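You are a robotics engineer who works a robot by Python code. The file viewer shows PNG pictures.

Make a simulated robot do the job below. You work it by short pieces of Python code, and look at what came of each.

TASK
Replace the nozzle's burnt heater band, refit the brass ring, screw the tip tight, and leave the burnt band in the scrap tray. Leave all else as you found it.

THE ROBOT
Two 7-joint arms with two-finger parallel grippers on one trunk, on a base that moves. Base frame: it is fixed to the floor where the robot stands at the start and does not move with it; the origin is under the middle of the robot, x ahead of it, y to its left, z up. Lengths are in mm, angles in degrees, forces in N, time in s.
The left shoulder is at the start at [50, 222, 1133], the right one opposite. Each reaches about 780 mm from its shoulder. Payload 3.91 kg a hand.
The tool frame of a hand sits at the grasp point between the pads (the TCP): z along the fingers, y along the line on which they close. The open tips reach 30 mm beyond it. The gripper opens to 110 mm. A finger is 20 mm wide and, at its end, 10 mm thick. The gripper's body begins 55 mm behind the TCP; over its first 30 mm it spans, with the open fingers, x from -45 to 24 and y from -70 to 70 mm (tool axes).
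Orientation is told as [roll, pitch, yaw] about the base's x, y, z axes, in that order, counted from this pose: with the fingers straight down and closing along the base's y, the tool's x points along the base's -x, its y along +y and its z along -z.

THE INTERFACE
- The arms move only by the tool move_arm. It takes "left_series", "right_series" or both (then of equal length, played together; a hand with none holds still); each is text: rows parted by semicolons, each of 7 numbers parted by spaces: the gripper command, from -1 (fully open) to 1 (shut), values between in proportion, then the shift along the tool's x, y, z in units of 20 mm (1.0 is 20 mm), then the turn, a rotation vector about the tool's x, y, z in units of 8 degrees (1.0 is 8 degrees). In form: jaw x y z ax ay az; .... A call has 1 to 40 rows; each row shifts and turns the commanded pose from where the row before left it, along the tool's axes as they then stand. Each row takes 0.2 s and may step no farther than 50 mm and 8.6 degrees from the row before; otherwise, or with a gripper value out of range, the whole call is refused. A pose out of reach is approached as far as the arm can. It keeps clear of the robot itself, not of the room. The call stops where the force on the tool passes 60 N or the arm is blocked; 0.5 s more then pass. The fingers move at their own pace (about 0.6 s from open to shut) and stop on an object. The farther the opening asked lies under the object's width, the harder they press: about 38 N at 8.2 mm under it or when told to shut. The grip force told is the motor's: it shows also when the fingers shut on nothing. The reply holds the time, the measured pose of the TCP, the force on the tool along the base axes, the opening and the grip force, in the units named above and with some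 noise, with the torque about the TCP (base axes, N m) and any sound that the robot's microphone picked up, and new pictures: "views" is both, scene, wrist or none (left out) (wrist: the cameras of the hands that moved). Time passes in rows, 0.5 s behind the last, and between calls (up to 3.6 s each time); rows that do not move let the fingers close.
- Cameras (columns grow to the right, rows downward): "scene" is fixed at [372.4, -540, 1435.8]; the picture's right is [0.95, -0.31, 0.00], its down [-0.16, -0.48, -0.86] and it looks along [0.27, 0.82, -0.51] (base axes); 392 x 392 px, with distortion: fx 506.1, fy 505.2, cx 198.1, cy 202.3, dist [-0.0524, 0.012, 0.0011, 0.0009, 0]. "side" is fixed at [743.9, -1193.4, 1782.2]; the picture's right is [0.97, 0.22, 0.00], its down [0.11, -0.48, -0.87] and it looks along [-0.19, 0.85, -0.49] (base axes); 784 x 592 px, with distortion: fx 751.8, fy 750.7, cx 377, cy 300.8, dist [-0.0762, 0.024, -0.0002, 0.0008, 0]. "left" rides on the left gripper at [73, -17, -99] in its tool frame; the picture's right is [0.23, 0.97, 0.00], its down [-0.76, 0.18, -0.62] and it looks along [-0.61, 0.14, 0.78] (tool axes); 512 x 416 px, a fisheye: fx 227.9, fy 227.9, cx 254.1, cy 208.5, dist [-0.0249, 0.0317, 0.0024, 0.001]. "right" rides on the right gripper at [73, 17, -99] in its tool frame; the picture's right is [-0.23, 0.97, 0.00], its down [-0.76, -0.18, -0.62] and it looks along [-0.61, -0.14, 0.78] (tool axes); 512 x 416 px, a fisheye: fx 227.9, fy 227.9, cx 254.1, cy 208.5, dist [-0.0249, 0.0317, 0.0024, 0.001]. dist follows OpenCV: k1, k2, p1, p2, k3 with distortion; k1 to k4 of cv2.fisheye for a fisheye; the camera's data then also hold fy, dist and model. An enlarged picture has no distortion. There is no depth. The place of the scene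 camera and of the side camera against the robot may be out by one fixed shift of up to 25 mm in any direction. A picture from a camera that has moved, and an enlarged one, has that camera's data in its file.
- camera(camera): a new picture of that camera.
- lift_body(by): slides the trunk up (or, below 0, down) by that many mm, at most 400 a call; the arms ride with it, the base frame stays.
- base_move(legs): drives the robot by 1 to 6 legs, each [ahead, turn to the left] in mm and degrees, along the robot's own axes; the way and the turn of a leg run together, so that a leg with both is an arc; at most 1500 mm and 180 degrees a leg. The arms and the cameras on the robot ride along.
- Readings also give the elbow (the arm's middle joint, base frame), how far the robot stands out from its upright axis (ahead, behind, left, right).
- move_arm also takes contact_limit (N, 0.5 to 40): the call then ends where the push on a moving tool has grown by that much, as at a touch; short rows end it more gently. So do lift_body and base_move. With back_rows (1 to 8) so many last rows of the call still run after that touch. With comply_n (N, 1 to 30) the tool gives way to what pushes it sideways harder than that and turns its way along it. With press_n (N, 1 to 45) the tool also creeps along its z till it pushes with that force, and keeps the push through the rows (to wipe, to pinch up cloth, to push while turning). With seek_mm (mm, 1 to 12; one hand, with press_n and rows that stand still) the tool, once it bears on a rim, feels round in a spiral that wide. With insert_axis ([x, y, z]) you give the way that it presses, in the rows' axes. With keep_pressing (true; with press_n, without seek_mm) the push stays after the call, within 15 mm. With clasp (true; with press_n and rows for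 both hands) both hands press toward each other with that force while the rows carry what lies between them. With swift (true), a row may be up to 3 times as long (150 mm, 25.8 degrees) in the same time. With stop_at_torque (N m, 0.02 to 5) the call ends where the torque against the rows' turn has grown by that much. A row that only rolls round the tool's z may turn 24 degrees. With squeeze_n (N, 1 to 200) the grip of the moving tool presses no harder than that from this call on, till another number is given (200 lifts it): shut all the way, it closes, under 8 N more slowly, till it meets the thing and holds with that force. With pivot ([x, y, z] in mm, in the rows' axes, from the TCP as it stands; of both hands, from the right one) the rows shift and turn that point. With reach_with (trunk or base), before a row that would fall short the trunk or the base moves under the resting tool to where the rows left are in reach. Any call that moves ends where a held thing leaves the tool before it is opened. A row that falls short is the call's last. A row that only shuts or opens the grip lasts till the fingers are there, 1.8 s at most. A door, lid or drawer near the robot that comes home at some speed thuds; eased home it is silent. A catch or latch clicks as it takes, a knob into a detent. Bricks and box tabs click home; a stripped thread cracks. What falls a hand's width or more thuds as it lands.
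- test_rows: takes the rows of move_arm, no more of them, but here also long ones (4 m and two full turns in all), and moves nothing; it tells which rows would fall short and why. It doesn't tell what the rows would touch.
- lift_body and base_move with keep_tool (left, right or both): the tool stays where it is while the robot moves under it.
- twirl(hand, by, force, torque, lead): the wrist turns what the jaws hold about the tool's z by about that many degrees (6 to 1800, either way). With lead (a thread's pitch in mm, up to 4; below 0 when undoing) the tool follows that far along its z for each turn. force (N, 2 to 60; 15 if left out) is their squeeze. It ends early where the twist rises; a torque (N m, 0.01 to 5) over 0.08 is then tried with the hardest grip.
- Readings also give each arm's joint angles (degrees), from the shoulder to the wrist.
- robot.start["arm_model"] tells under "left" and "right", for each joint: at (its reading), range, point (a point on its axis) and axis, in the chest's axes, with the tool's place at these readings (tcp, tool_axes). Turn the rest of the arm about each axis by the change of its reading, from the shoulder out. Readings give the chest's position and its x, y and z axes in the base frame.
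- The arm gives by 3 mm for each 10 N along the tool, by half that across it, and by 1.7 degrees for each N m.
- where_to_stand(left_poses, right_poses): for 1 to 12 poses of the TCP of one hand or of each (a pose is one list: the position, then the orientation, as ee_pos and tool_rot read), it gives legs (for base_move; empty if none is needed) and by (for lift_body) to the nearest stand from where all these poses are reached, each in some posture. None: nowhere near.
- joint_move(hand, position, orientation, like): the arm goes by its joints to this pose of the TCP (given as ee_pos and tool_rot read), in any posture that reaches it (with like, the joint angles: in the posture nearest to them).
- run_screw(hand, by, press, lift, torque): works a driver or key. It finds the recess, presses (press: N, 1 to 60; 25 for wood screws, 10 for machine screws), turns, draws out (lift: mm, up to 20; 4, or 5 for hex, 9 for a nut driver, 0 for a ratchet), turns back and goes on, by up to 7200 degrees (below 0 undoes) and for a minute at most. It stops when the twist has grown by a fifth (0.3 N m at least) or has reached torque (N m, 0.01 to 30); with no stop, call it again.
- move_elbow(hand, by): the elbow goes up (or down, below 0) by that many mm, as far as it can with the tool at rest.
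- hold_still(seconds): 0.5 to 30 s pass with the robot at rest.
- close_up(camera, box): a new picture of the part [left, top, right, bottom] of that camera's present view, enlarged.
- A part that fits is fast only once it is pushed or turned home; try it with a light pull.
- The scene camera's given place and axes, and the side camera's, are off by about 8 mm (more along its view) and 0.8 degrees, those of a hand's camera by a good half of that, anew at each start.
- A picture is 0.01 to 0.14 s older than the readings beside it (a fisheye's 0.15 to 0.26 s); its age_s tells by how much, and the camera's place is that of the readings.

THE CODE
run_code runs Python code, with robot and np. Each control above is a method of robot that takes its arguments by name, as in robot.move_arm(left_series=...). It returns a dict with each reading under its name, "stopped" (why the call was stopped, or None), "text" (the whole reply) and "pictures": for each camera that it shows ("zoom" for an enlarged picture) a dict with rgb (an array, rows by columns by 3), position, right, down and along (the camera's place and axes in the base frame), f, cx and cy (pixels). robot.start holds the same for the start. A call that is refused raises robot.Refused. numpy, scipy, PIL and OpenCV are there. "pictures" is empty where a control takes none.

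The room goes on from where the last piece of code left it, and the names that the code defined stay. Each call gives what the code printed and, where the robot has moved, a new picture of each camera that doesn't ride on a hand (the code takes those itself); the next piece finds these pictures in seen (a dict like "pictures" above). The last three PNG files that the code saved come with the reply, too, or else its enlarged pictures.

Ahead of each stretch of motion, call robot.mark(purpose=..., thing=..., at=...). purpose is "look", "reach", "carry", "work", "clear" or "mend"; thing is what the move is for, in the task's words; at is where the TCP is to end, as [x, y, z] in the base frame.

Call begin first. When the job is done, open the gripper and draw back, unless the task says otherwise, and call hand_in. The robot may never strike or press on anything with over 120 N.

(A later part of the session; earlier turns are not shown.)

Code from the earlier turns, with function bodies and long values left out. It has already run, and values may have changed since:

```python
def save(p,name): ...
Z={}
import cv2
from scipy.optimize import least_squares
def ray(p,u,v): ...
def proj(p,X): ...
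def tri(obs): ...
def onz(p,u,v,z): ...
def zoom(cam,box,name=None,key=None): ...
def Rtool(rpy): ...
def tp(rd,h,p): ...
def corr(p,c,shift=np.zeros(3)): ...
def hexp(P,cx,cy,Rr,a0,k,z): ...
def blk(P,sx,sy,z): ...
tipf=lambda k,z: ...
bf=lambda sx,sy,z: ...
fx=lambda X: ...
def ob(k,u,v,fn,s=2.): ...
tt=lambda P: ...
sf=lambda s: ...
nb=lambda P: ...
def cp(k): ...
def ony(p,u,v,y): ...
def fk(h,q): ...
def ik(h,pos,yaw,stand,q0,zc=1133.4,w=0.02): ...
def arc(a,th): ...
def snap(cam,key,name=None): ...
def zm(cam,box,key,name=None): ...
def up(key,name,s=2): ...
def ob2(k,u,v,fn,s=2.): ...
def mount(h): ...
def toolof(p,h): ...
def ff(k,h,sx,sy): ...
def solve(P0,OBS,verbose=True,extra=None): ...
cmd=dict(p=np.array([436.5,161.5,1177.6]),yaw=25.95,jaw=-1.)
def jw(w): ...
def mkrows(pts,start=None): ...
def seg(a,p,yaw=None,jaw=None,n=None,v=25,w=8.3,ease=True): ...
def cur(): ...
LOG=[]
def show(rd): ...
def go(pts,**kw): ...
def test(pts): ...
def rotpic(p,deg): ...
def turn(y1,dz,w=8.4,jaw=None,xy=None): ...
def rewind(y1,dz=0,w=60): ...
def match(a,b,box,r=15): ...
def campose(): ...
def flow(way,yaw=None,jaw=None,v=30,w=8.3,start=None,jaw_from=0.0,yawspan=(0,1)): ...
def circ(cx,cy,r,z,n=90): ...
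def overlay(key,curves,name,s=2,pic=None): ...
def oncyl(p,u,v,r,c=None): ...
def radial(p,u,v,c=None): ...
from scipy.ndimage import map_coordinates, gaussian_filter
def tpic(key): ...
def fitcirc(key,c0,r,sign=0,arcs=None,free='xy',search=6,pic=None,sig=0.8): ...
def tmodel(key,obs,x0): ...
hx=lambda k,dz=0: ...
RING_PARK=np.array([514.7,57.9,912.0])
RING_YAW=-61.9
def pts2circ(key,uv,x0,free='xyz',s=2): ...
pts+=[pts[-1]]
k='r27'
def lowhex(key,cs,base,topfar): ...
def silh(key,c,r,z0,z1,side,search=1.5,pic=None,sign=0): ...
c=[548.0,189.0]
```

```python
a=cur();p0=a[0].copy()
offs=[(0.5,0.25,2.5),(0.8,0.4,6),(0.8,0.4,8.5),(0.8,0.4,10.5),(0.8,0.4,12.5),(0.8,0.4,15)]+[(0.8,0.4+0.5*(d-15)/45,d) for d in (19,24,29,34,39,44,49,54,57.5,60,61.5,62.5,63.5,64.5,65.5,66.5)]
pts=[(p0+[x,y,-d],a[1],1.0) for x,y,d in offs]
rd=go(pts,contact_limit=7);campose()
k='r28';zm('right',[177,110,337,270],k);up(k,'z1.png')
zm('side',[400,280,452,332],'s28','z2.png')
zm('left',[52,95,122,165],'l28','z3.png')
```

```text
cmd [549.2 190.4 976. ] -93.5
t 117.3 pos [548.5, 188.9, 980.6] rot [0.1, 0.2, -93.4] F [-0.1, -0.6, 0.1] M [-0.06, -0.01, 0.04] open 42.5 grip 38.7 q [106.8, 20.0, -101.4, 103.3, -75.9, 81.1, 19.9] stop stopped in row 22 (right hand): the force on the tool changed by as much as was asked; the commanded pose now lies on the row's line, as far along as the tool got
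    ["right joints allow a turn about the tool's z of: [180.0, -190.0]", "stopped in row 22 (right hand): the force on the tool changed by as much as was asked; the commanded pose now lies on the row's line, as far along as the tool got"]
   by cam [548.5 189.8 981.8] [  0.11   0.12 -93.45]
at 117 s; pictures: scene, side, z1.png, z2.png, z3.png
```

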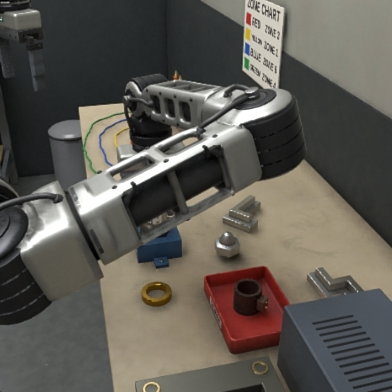

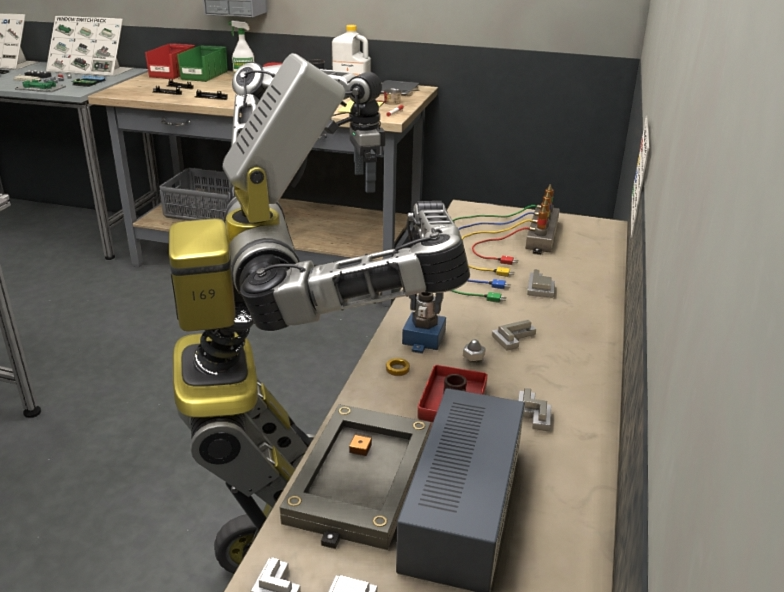

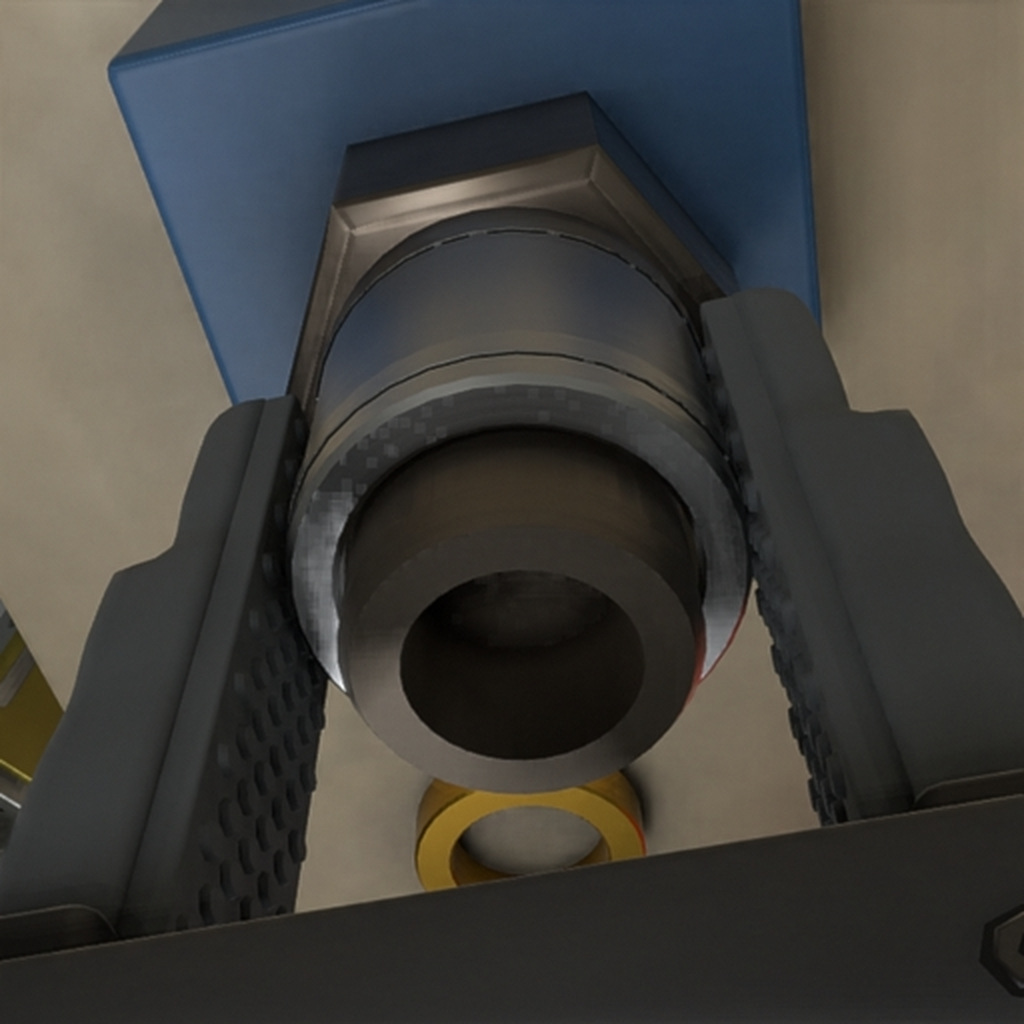

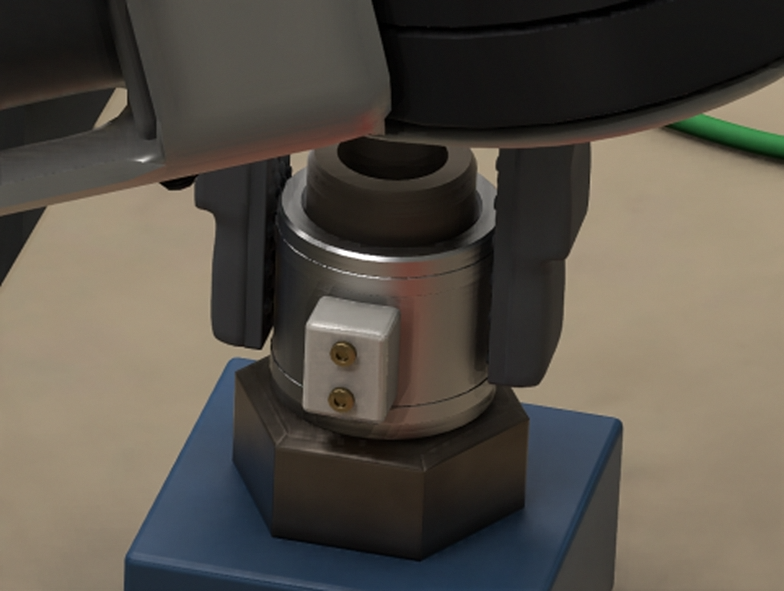

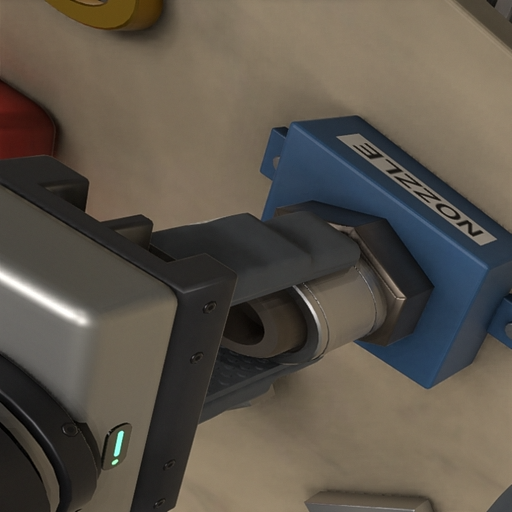

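```python
cmd.update(p=np.array([548.5,189.3,981.3]),yaw=-93.4)
robot.mark(purpose="clear",thing="new heater band",at=[548,189,1035])
rd=go([(cur()[0],-93.4,jw(70))])
robot.mark(purpose="reach",thing="brass ring",at=RING_PARK.tolist())
pts=flow([[548,187,1030],[541,160,1048],[524,90,1025],[515,60,975],[514.7,57.9,935]],yaw=RING_YAW,yawspan=(0.2,0.9));pts+=[pts[-1]]
rd=go(pts);campose()
k='r29';zm('right',[187,85,327,225],k)
ri0=fitcirc('r17_noz',[0.2,0,20.5],17.2,search=5,free='xyr',arcs=[(-90,90)]);print('held ring inner',ri0)
ro0=fitcirc('r17_noz',[0.2,0,21],24.2,search=5,free='xyr',arcs=[(130,230)]);print('held ring outer',ro0)
ro=fitcirc(k,[0.2,0,44],ro0[0][3],search=10,free='xy',arcs=[(100,260)]);print('ring outer',ro)
overlay(k,[circ(*ro[0][:2],ro[0][3],ro[0][2]),circ(*ro[0][:2],17.2,ro[0][2]-.5),circ(*ro[0][:2],24.2,ro[0][2]+11)],'z1.png',pic=tpic(k))
zm('left',[52,95,122,165],'l29','z2.png')
```

```text
cmd [548.5 189.3 981.3] -93.4
t 118.0 pos [548.5, 189.0, 980.6] rot [0.1, 0.2, -93.4] F [0.4, 0.0, 0.4] M [-0.04, 0.01, -0.01] open 70.3 grip 0.0 q [106.8, 20.0, -101.4, 103.3, -75.9, 81.1, 19.9] stop None
    ["right joints allow a turn about the tool's z of: [180.0, -190.0]"]
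cmd [514.7  57.9 935. ] -61.9
t 120.7 pos [514.3, 59.3, 933.9] rot [0.1, 0.0, -61.7] F [1.0, 0.3, -0.1] M [0.03, 0.02, -0.02] open 70.3 grip 0.1 q [101.0, 43.5, -103.3, 132.9, -88.2, 80.5, -4.0] stop None
    ["right joints allow a turn about the tool's z of: [170.0, -160.0]"]
   by cam [514.5  59.8 933.9] [  0.1   -0.02 -61.86]
held ring inner (array([-0.42, -0.21, 20.5 , 16.99]), 0.29)
held ring outer (array([-0.05, -0.13, 21.  , 24.53]), 0.26)
ring outer (array([-0.06,  1.06, 44.  , 24.53]), 0.96)
at 121 s; pictures: scene, side, z1.png, z2.png
```

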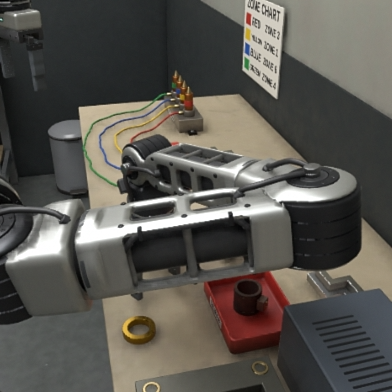

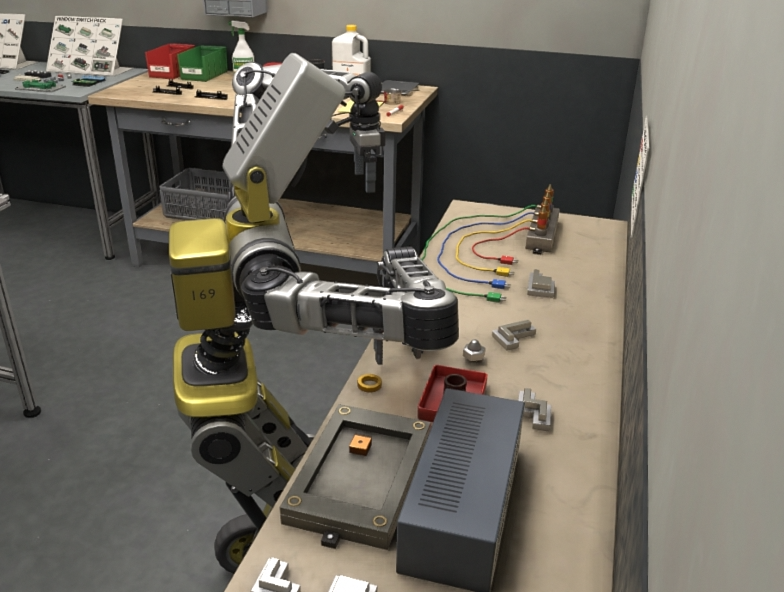

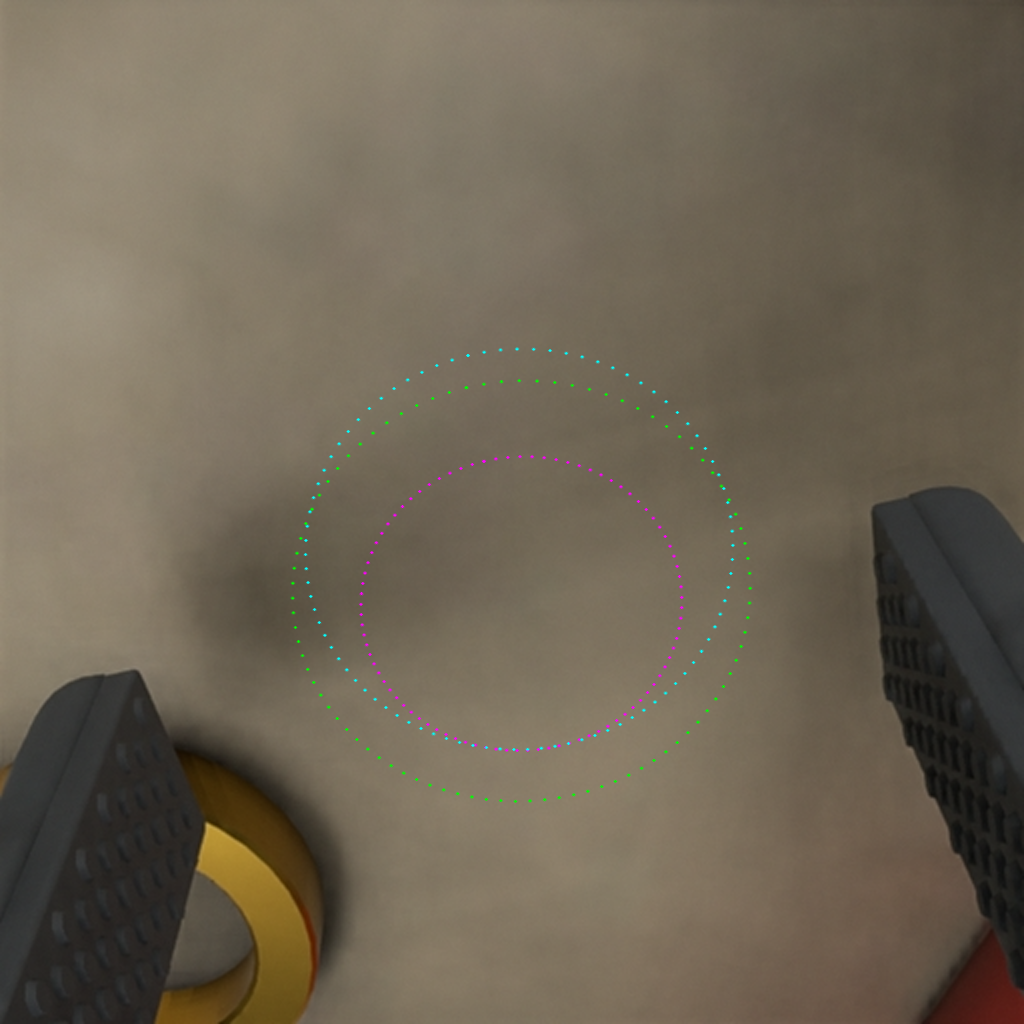

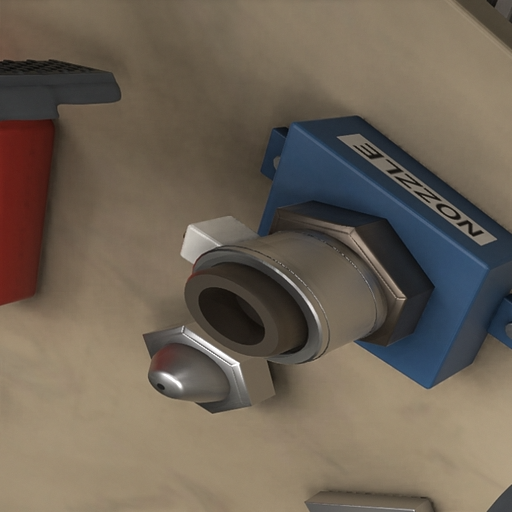

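```python
print(LOG[-1]['text'])
snap('right','r30','r.png')
zm('side',[335,345,415,425],'s30','z1.png')
zm('scene',[105,295,175,365],'c30','z2.png')
for key in ['s30','c30']:
    p=cp(key);I=Z[key]['rgb'].astype(float)
    m=(I[...,0]>1.25*I[...,2]+25)&(I[...,1]>1.3*I[...,2])&(I[...,1]>0.55*I[...,0])
    n,lab,stt,cen=cv2.connectedComponentsWithStats(m.astype(np.uint8));i=1+np.argmax(stt[1:,4]);x,y,w,h,_=stt[i]
    print(key,stt[i],onz(p,x+w/2,y+h/2,886.5))
```

```text
clock: 120.7
left_ee_pos: [362.8, 404.5, 1178.5]
left_tool_rot: [0.0, 0.0, 26.0]
left_contact_force: [0.8, -0.5, 0.5]
left_moment: [0.01, 0.0, -0.02]
left_opening: 110.0
left_gripper_force: 0.0
left_joint angles: [-7.2, 134.3, 36.2, 112.6, -40.3, 91.6, -139.0]
left_elbow: [81.0, 467.6, 1343.8]
right_ee_pos: [514.3, 59.3, 933.9]
right_tool_rot: [0.1, 0.0, -61.7]
right_contact_force: [1.0, 0.3, -0.1]
right_moment: [0.03, 0.02, -0.02]
right_opening: 70.3
right_gripper_force: 0.1
right_joint angles: [101.0, 43.5, -103.3, 132.9, -88.2, 80.5, -4.0]
right_elbow: [613.7, -208.3, 1171.9]
right joints allow a turn about the tool's z of: [170.0, -160.0]
trunk travel left (down, up): [-373.0, 109.0]
robot x, y, heading: [181.8, 44.1, 25.9]
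stands out: [366.0, 293.0, 501.0, 477.0]
chest position: [183.5, 43.1, 1131.7]
chest axes: [[0.8993, 0.4374, 0.0], [-0.4374, 0.8993, 0.0], [0.0, 0.0, 1.0]]
s30 [  263   211   180   139 17803] [470.1 -10.  886.5]
c30 [   98   115   185   162 19203] [468.9 -12.  886.5]
at 121 s; pictures: r.png, z1.png, z2.png
```

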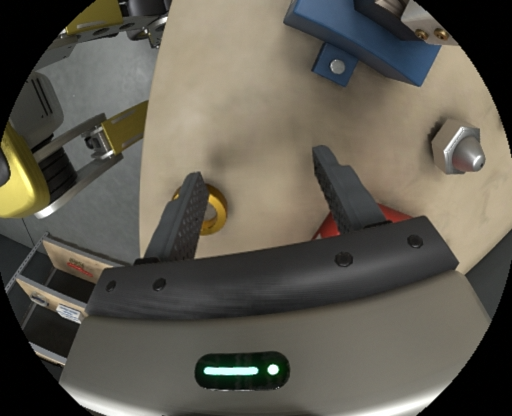

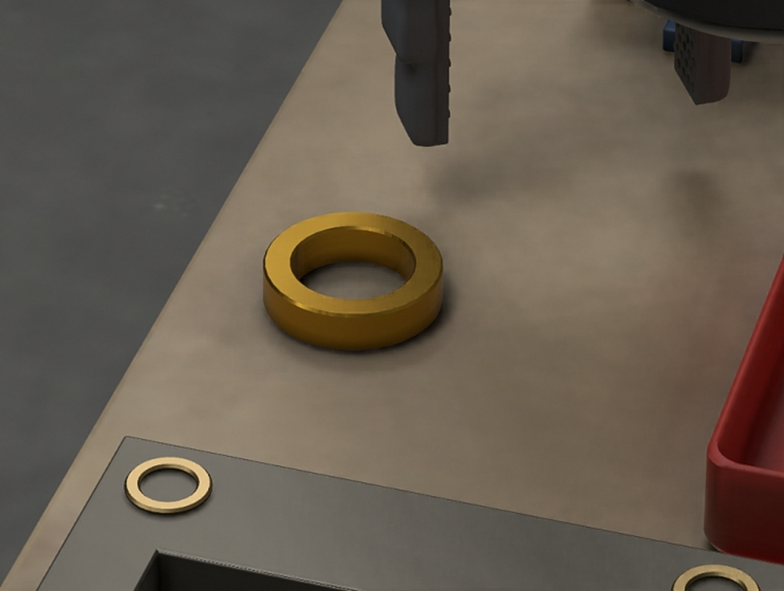

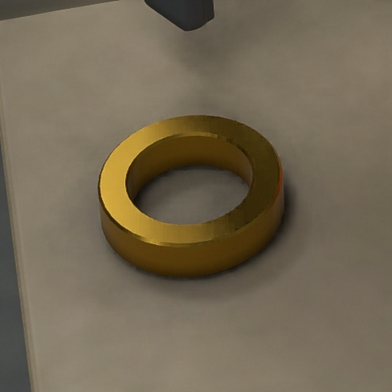

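```python
cmd.update(p=np.array([514.4,59.5,933.9]),yaw=-61.8)
k='r31';zm('right',[160,165,250,255],k)
t,Rt=toolof(Z[k],'right');g=Rt.T@(np.array([469.5,-11,891.5])-t);print(g)
ro=fitcirc(k,[g[0],g[1],42.7],24.3,search=20,free='xy',arcs=[(90,200)]);print('ring outer',ro,t+Rt@ro[0][:3])
overlay(k,[circ(*ro[0][:2],ro[0][3],ro[0][2]),circ(*ro[0][:2],17.1,ro[0][2]-.5),circ(*ro[0][:2],24.2,ro[0][2]+11)],'z1.png',pic=tpic(k))
for y in (-62,-35):
    test([([469.5,-11,935],y,0),([469.5,-11,912],y,0)])
print(robot.where_to_stand(right_poses=[[469.5,-11,912,0,0,-50],[469.5,-11,940,0,0,-50],[548,189,1040,0,0,-35],[548,189,1030,0,0,80],[664,128,925,0,0,20]])['text'])
q=np.array(rd['right_joint angles'])
for zc in (1132,1180,1210,1238):
    for z in (940,912):
        qq,e,el=ik('right',[469.5,-11,z],-50,(183.5,43.1,25.9),q,zc);print(zc,z,qq.round(),round(e,1),el.round())
```

```text
[-41.16926436 -73.12063352  42.38234939]
ring outer (array([-38.93, -72.71,  42.7 ,  24.3 ]), 1.02) [468.80652508  -8.83646666 891.18606933]
right hand would fall short: row 1, 2 (row 1: joint 4 at its end (1 is at the shoulder); short by 31.0 mm and 0.0 degrees; the last pose is in reach with the trunk moved by 100.0 mm; with reach_with the robot looks for a place from which the rows are in reach)
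right hand would fall short: row 1, 2 (row 1: joint 4 at its end (1 is at the shoulder); short by 31.0 mm and 10.0 degrees; the last pose is in reach with the trunk moved by 100.0 mm; with reach_with the robot looks for a place from which the rows are in reach)
legs: [[0.0, -90.0], [-75.0, 0.0], [0.0, 90.0]]
by: -200.0
1132 940 [ 111.   52. -112.  144.  -84.   78.  -16.] 24.3 [ 591. -255. 1194.]
1132 912 [ 103.   52. -113.  144.  -93.   77.  -14.] 22.4 [ 597. -252. 1170.]
1180 940 [  98.   52. -114.  144.  -99.   76.  -13.] 19.1 [ 599. -251. 1201.]
1180 912 [  92.   52. -116.  144. -108.   75.  -11.] 11.7 [ 600. -252. 1179.]
1210 940 [  92.   53. -116.  144. -108.   75.  -11.] 11.1 [ 600. -252. 1207.]
1210 912 [  87.   53. -118.  144. -117.   74.   -8.] 0.5 [ 598. -254. 1190.]
1238 940 [  87.   53. -118.  144. -117.   74.   -8.] 0.5 [ 598. -254. 1218.]
1238 912 [  83.   51. -121.  141. -123.   72.   -8.] 0.0 [ 599. -248. 1203.]
at 121 s; pictures: scene, side, z1.png
```

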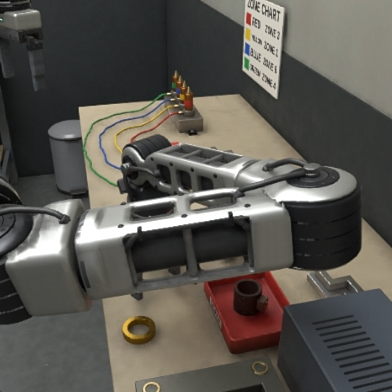

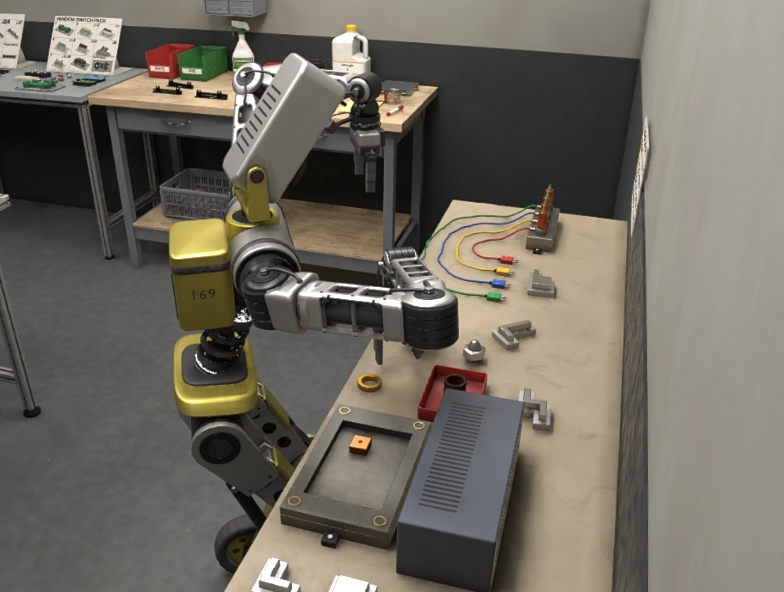

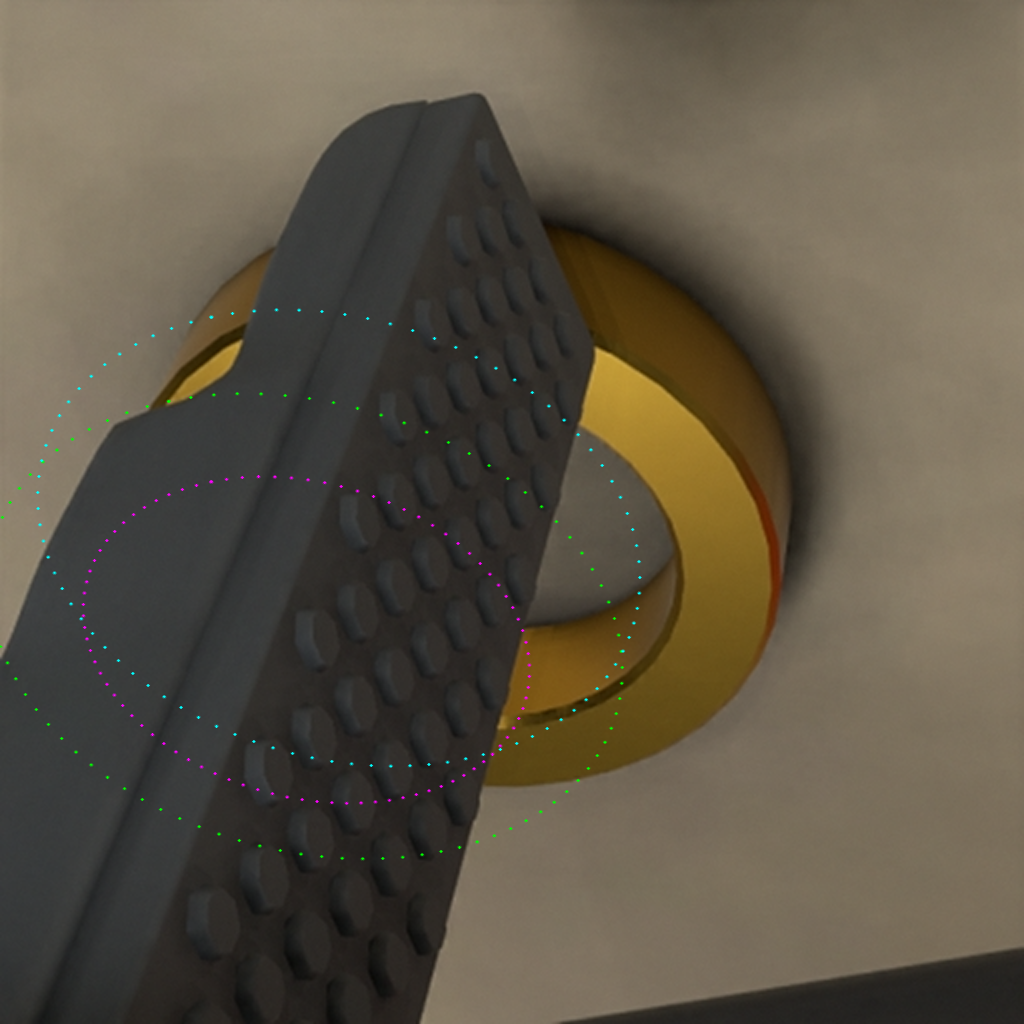

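```python
h=robot.hold_still(seconds=0.6);show(h)
def ringfix(tag):
    out=[]
    for cam,box,nm in [('side',[325,350,405,430],'z1.png'),('scene',[95,300,175,380],'z2.png')]:
        key=cam+tag;zm(cam,box,key,nm);p=cp(key);I=Z[key]['rgb'].astype(float)
        m=(I[...,0]>1.25*I[...,2]+25)&(I[...,1]>1.3*I[...,2])&(I[...,1]>0.55*I[...,0])
        n,lab,stt,cen=cv2.connectedComponentsWithStats(m.astype(np.uint8));i=1+np.argmax(stt[1:,4]);x,y,w,hh,_=stt[i]
        print(key,stt[i],onz(p,x+w/2,y+hh/2,886.5),Z[key]['age_s'])
ringfix('32')
k='r32';zm('right',[150,170,240,260],k)
t,Rt=toolof(Z[k],'right');g=Rt.T@(np.array([469.5,-11,891.5])-t);print(g)
overlay(k,[circ(*g[:2],24.3,g[2]),circ(*g[:2],17.1,g[2]-.5),circ(*g[:2],24.2,g[2]+11)],'z3.png',pic=tpic(k))
```

```text
t 121.7 pos [514.1, 59.3, 934.2] rot [0.1, 0.0, -61.8] F [-0.5, 0.0, -0.4] M [0.02, 0.03, -0.02] open 70.3 grip 0.2 q [101.0, 43.5, -103.3, 132.9, -88.1, 80.5, -3.9] stop None
side32 [  331   178   180   140 17839] [469.  -12.2 886.5] 0.038
scene32 [  135    77   162   141 14590] [468.9 -12.2 886.5] 0.027
[-41.18111265 -73.1335786   42.47118738]
at 122 s; pictures: scene, side, z1.png, z2.png, z3.png
```

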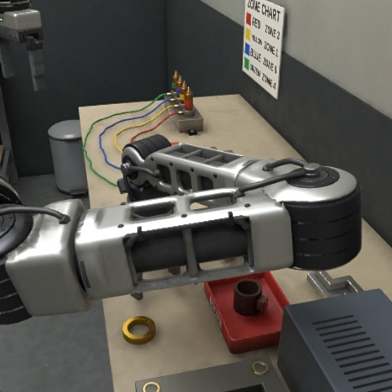

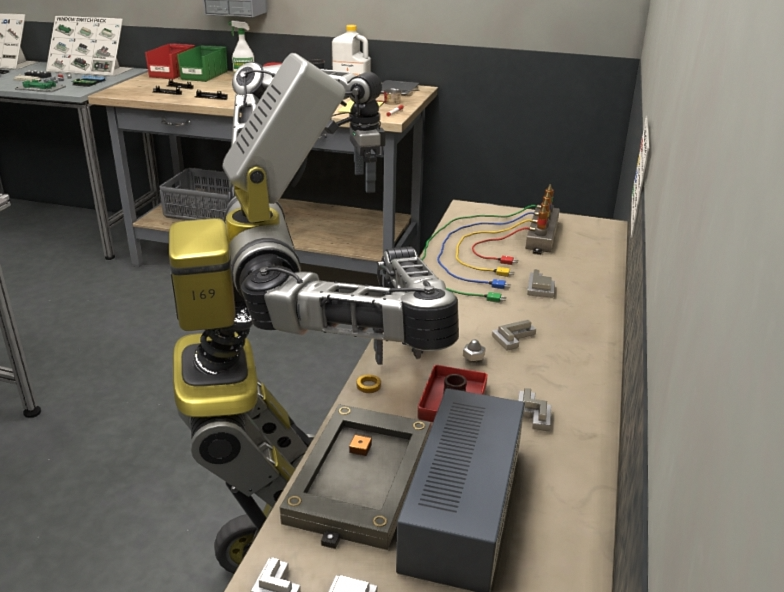

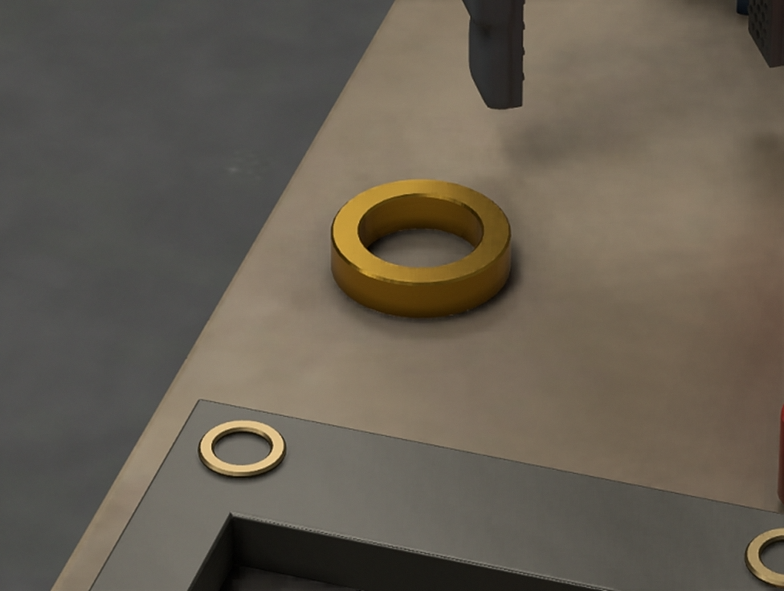

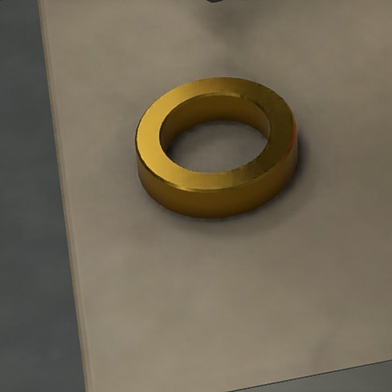

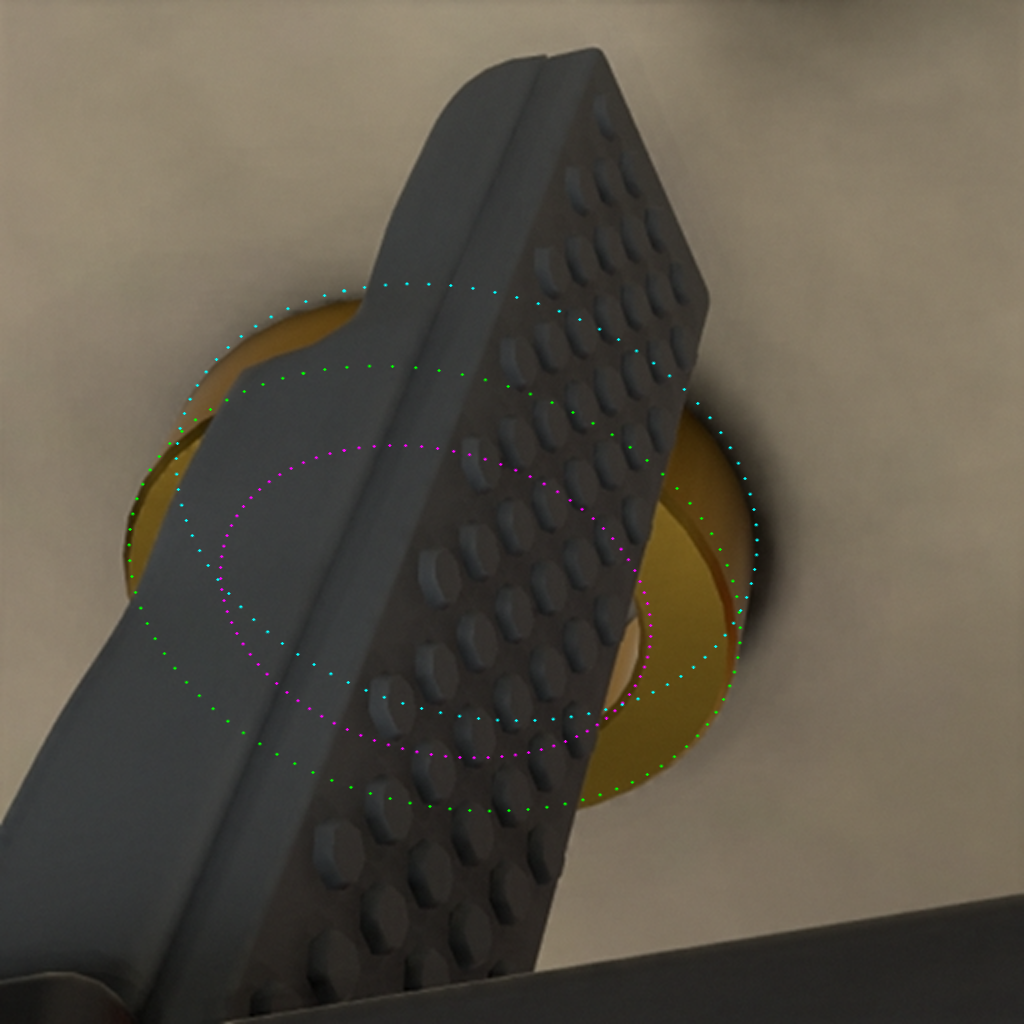

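```python
sd=(183.5-60*np.cos(np.radians(25.9)),43.1-60*np.sin(np.radians(25.9)),25.9)
q=np.array(rd['right_joint angles'])
for pos,y in [([469,-12,935],-50),([469,-12,912],-50),([475,0,1000],-50),([548,189,1040],-35),([664,128,925],20),([548,189,1035],75)]:
    q,e,el=ik('right',pos,y,sd,q,1132);print(pos,q.round(),round(e,1),el.round())
robot.mark(purpose="mend",thing="brass ring",at=[460,33,934])
rd=robot.base_move(legs=[[-60,0]]);show(rd);t,e=campose();print(rd['robot x, y, heading'],rd['chest position'])
ringfix('33')
snap('right','r33','r.png')
```

```text
[469, -12, 935] [ 102.   55. -105.  138.  -89.   82.  -22.] 0.0 [ 539. -289. 1166.]
[469, -12, 912] [  99.   54. -107.  138.  -94.   79.  -21.] 0.0 [ 541. -286. 1156.]
[475, 0, 1000] [110.  53. -97. 134. -76.  88. -24.] 0.0 [ 537. -282. 1196.]
[548, 189, 1040] [108.  17. -96.  86. -73.  91. -51.] 0.0 [ 550. -100. 1220.]
[664, 128, 925] [  97.   26. -104.   75.  -81.   80. -126.] 0.0 [ 568. -141. 1160.]
[548, 189, 1035] [ 104.   17.  -92.   86.  -76.   93. -160.] 0.0 [ 554.  -99. 1204.]
t 122.9 pos [462.0, 31.8, 931.4] rot [0.1, 0.0, -61.8] F [-0.5, 0.4, 0.7] M [0.02, 0.02, 0.0] open 70.3 grip 0.1 q [101.0, 43.5, -103.3, 132.9, -88.1, 80.5, -3.9] stop None
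   by cam [460.4  32.6 934.6] [  0.14  -0.06 -61.81]
[134.1, 13.8, 26.0] [131.1, 16.1, 1132.0]
side33 [  331   178   180   140 17766] [469.  -12.2 886.5] 0.018
scene33 [  135    76   162   142 14542] [469.  -12.  886.5] 0.041
at 123 s; pictures: scene, side, z1.png, z2.png, r.png
```

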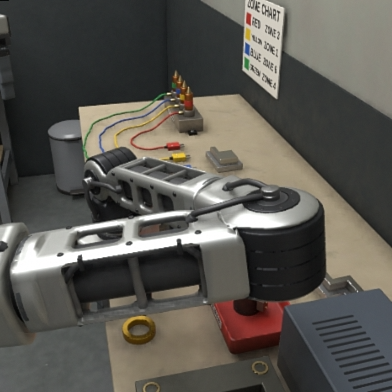

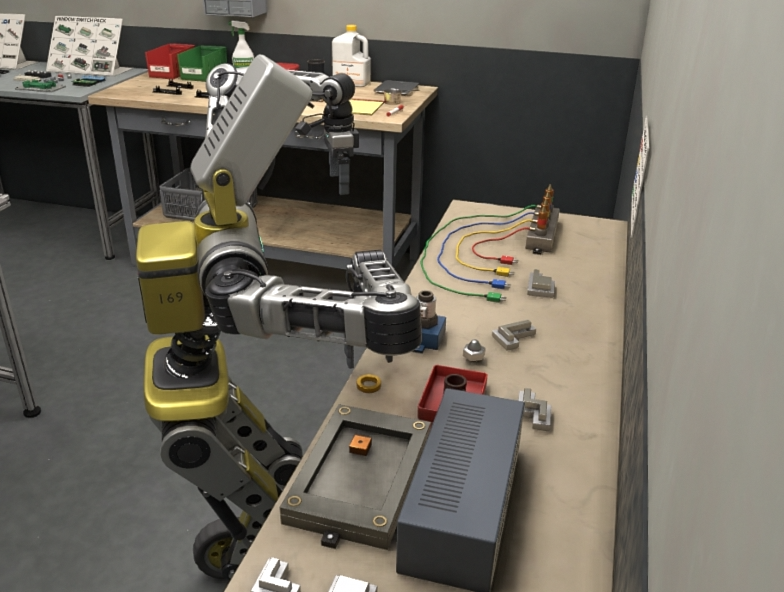

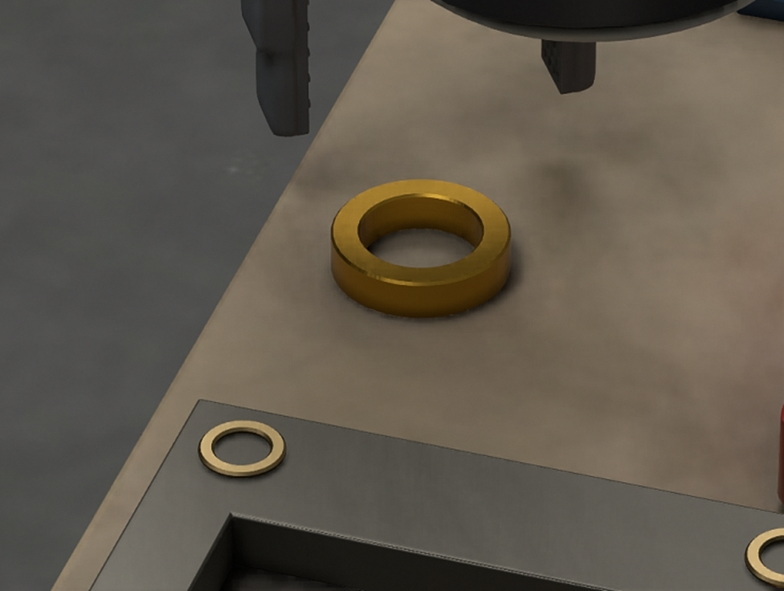

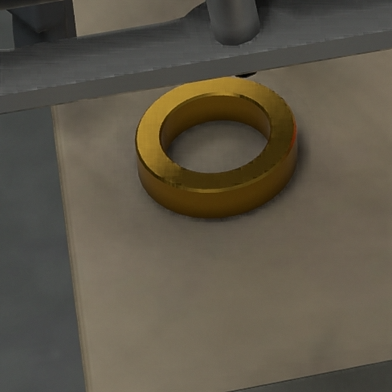

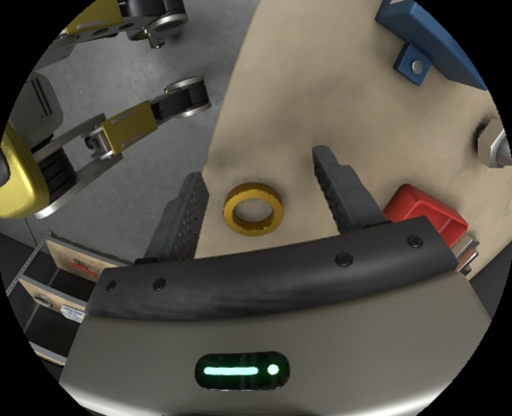

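```python
k='r33z';zm('right',[208,163,298,253],k)
t,Rt=toolof(Z[k],'right');g=Rt.T@(np.array([469.2,-12.1,891.5])-t);print(g)
ro=fitcirc(k,[g[0],g[1],42.9],24.4,search=14,free='xy',arcs=[(100,260)]);print('ring outer',ro,t+Rt@ro[0][:3])
overlay(k,[circ(*ro[0][:2],ro[0][3],ro[0][2]),circ(*ro[0][:2],17.1,ro[0][2]-.5),circ(*ro[0][:2],24.2,ro[0][2]+11)],'z1.png',pic=tpic(k))
cmd.update(p=np.array([460.8,32.4,933.9]),yaw=-61.8)
g=cur()[0]+Rtool([0,0,-61.8])@np.array([ro[0][0],ro[0][1],21.3]);print(g)
if ro[1]<0.6:
    robot.mark(purpose="reach",thing="brass ring",at=g.round(1).tolist())
    pts=flow([[g[0]-0.5,g[1]+4,932],g+[0,0,8],g+[0,0,1.0]],yaw=-55,v=14);pts+=[pts[-1]]
    test(pts)
    rd=go(pts);campose()
    k='r34';zm('right',[187,95,327,235],k)
    ro=fitcirc(k,[0,0,22],24.5,search=14,free='xy',arcs=[(100,260)]);print('ring outer',ro)
    overlay(k,[circ(*ro[0][:2],ro[0][3],ro[0][2]),circ(*ro[0][:2],17.1,ro[0][2]-.5),circ(*ro[0][:2],24.2,ro[0][2]+11)],'z2.png',pic=tpic(k))
```

```text
[-43.56755504 -13.44331769  43.15789557]
ring outer (array([-45.3 , -13.75,  42.9 ,  24.4 ]), 0.2) [469.74802699 -13.76555663 891.76140334]
[470.08862718 -14.0206194  912.6       ]
every row is in reach
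cmd [470.1 -14.  913.6] -55.0
t 124.5 pos [470.5, -14.3, 914.4] rot [0.2, 0.1, -55.3] F [0.3, -0.5, 0.2] M [-0.01, -0.01, 0.02] open 70.3 grip 0.0 q [98.5, 54.9, -106.3, 137.9, -93.8, 80.0, -16.2] stop None
    ["right joints allow a turn about the tool's z of: [190.0, -150.0]"]
   by cam [469.4 -14.3 912.7] [  0.3    0.06 -55.3 ]
ring outer (array([ 1.86,  0.05, 22.  , 24.5 ]), 0.42)
at 125 s; pictures: scene, side, z1.png, z2.png
```

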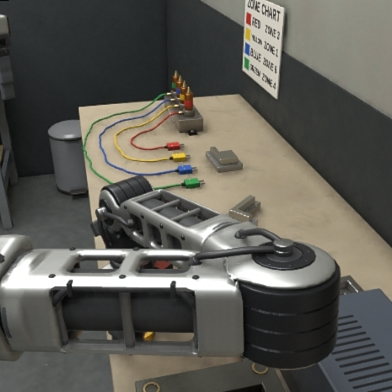

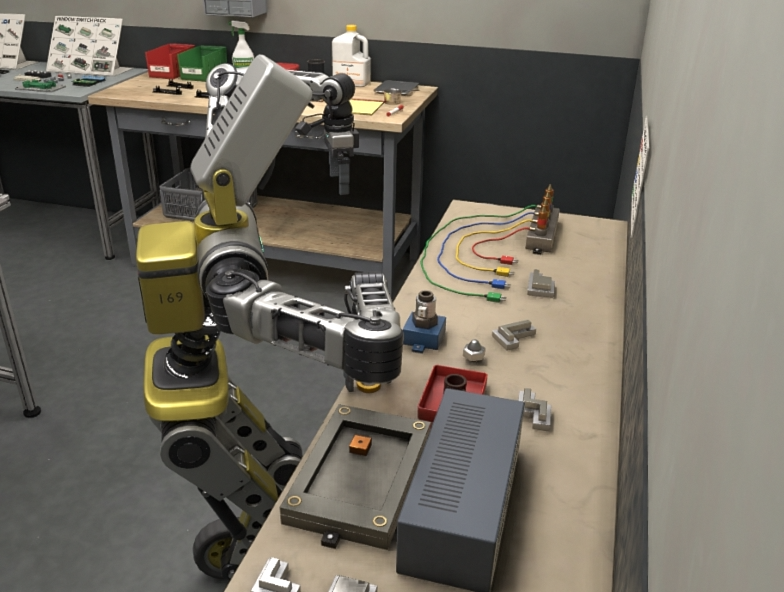

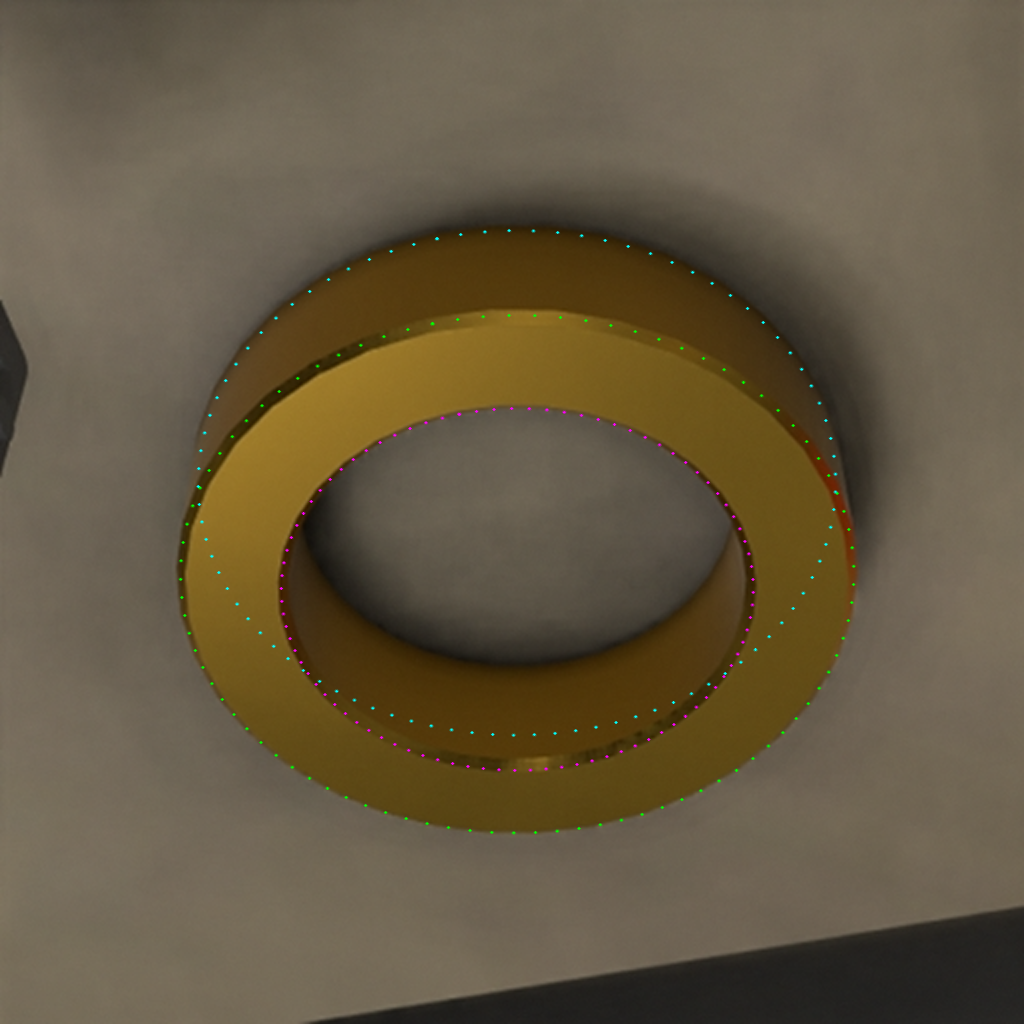

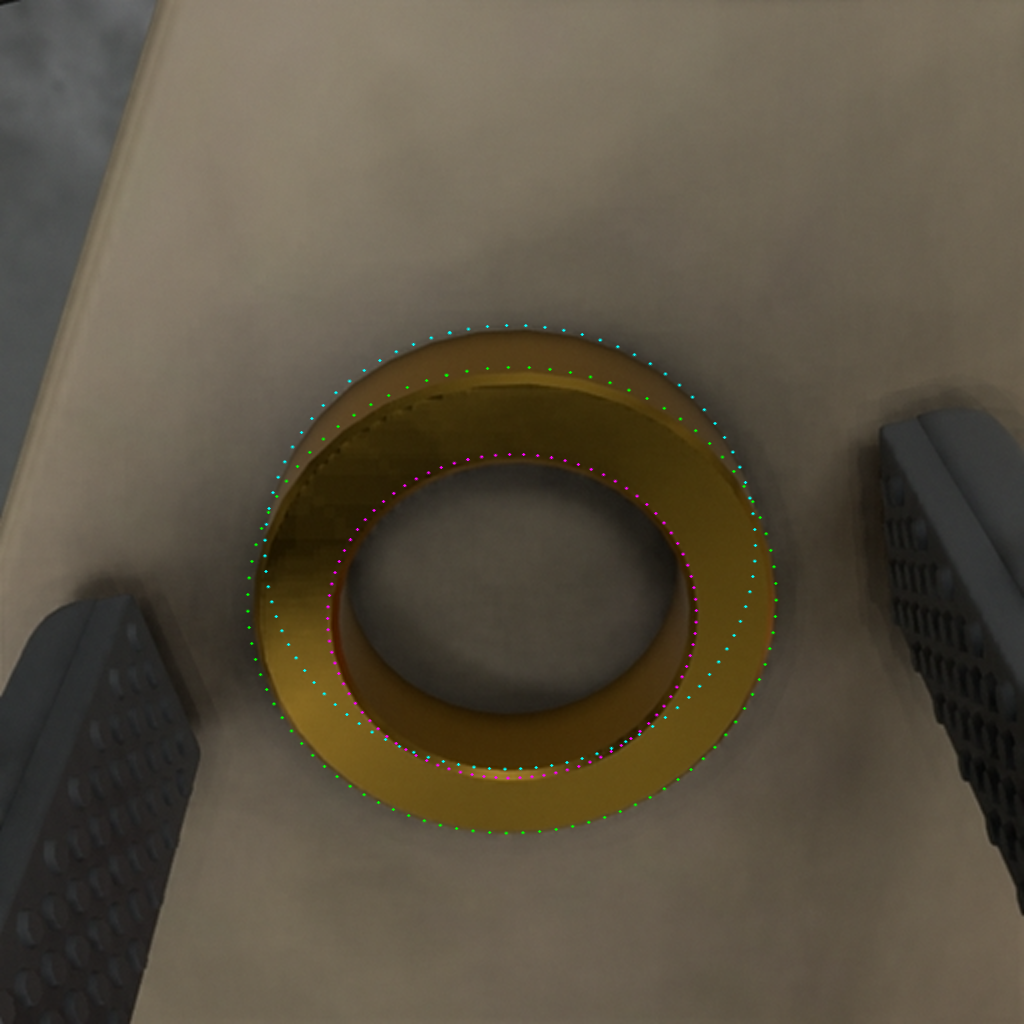

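```python
g=cur()[0]+Rtool([0,0,-55])@np.array([1.2,0.1,1.2])
rd=go([(g,-55,jw(60)),(g,-55,jw(60)),(g,-55,1.0)]);campose()
k='r35';zm('right',[187,95,327,235],k)
print('vs first grasp',match('r17_noz','r35',[170,385,350,432]),match('r17_noz','r35',[170,165,350,215]))
if abs(rd['right_opening']-48.2)<1:
    cmd.update(p=np.array([469.3,-13.2,912.3]),yaw=-55.3)
    robot.mark(purpose="carry",thing="brass ring",at=[548.2,189.2,1015])
    pts=flow([[471,-8,950],[490,50,1025],[530,150,1052],[547,186,1048],[548.2,189.3,1034.5]],yaw=-35,yawspan=(0.1,0.85));pts+=[pts[-1]]
    test(pts)
    rd=go(pts);campose()
    k='r36';zm('right',[187,95,327,235],k);up(k,'z1.png')
    zm('side',[405,275,447,317],'s36','z2.png')
    snap('left','l36','l.png')
```

```text
cmd [469.5 -13.  912.4] -55
t 125.9 pos [469.3, -13.6, 912.4] rot [0.2, 0.2, -54.8] F [-0.5, -0.2, -0.2] M [-0.04, -0.02, -0.01] open 47.5 grip 37.8 q [98.3, 54.5, -106.3, 137.8, -94.1, 79.8, -16.4] stop None
    ["right joints allow a turn about the tool's z of: [190.0, -150.0]"]
   by cam [469.5 -13.2 912.1] [  0.24   0.15 -54.73]
vs first grasp (10.0, 4.0, 0.565) (1.25, 12.25, -0.216)
every row is in reach
cmd [ 548.2  189.3 1034.5] -35.0
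t 128.9 pos [547.9, 190.5, 1034.9] rot [0.1, -0.2, -34.7] F [-0.3, -0.3, -0.7] M [-0.01, -0.03, 0.02] open 47.5 grip 37.8 q [106.6, 16.2, -94.3, 85.5, -74.4, 91.8, -50.4] stop None
    ["right joints allow a turn about the tool's z of: [250.0, -120.0]"]
   by cam [ 546.9  191.5 1035.4] [  0.11  -0.26 -34.8 ]
at 129 s; pictures: scene, side, z1.png, z2.png, l.png
```

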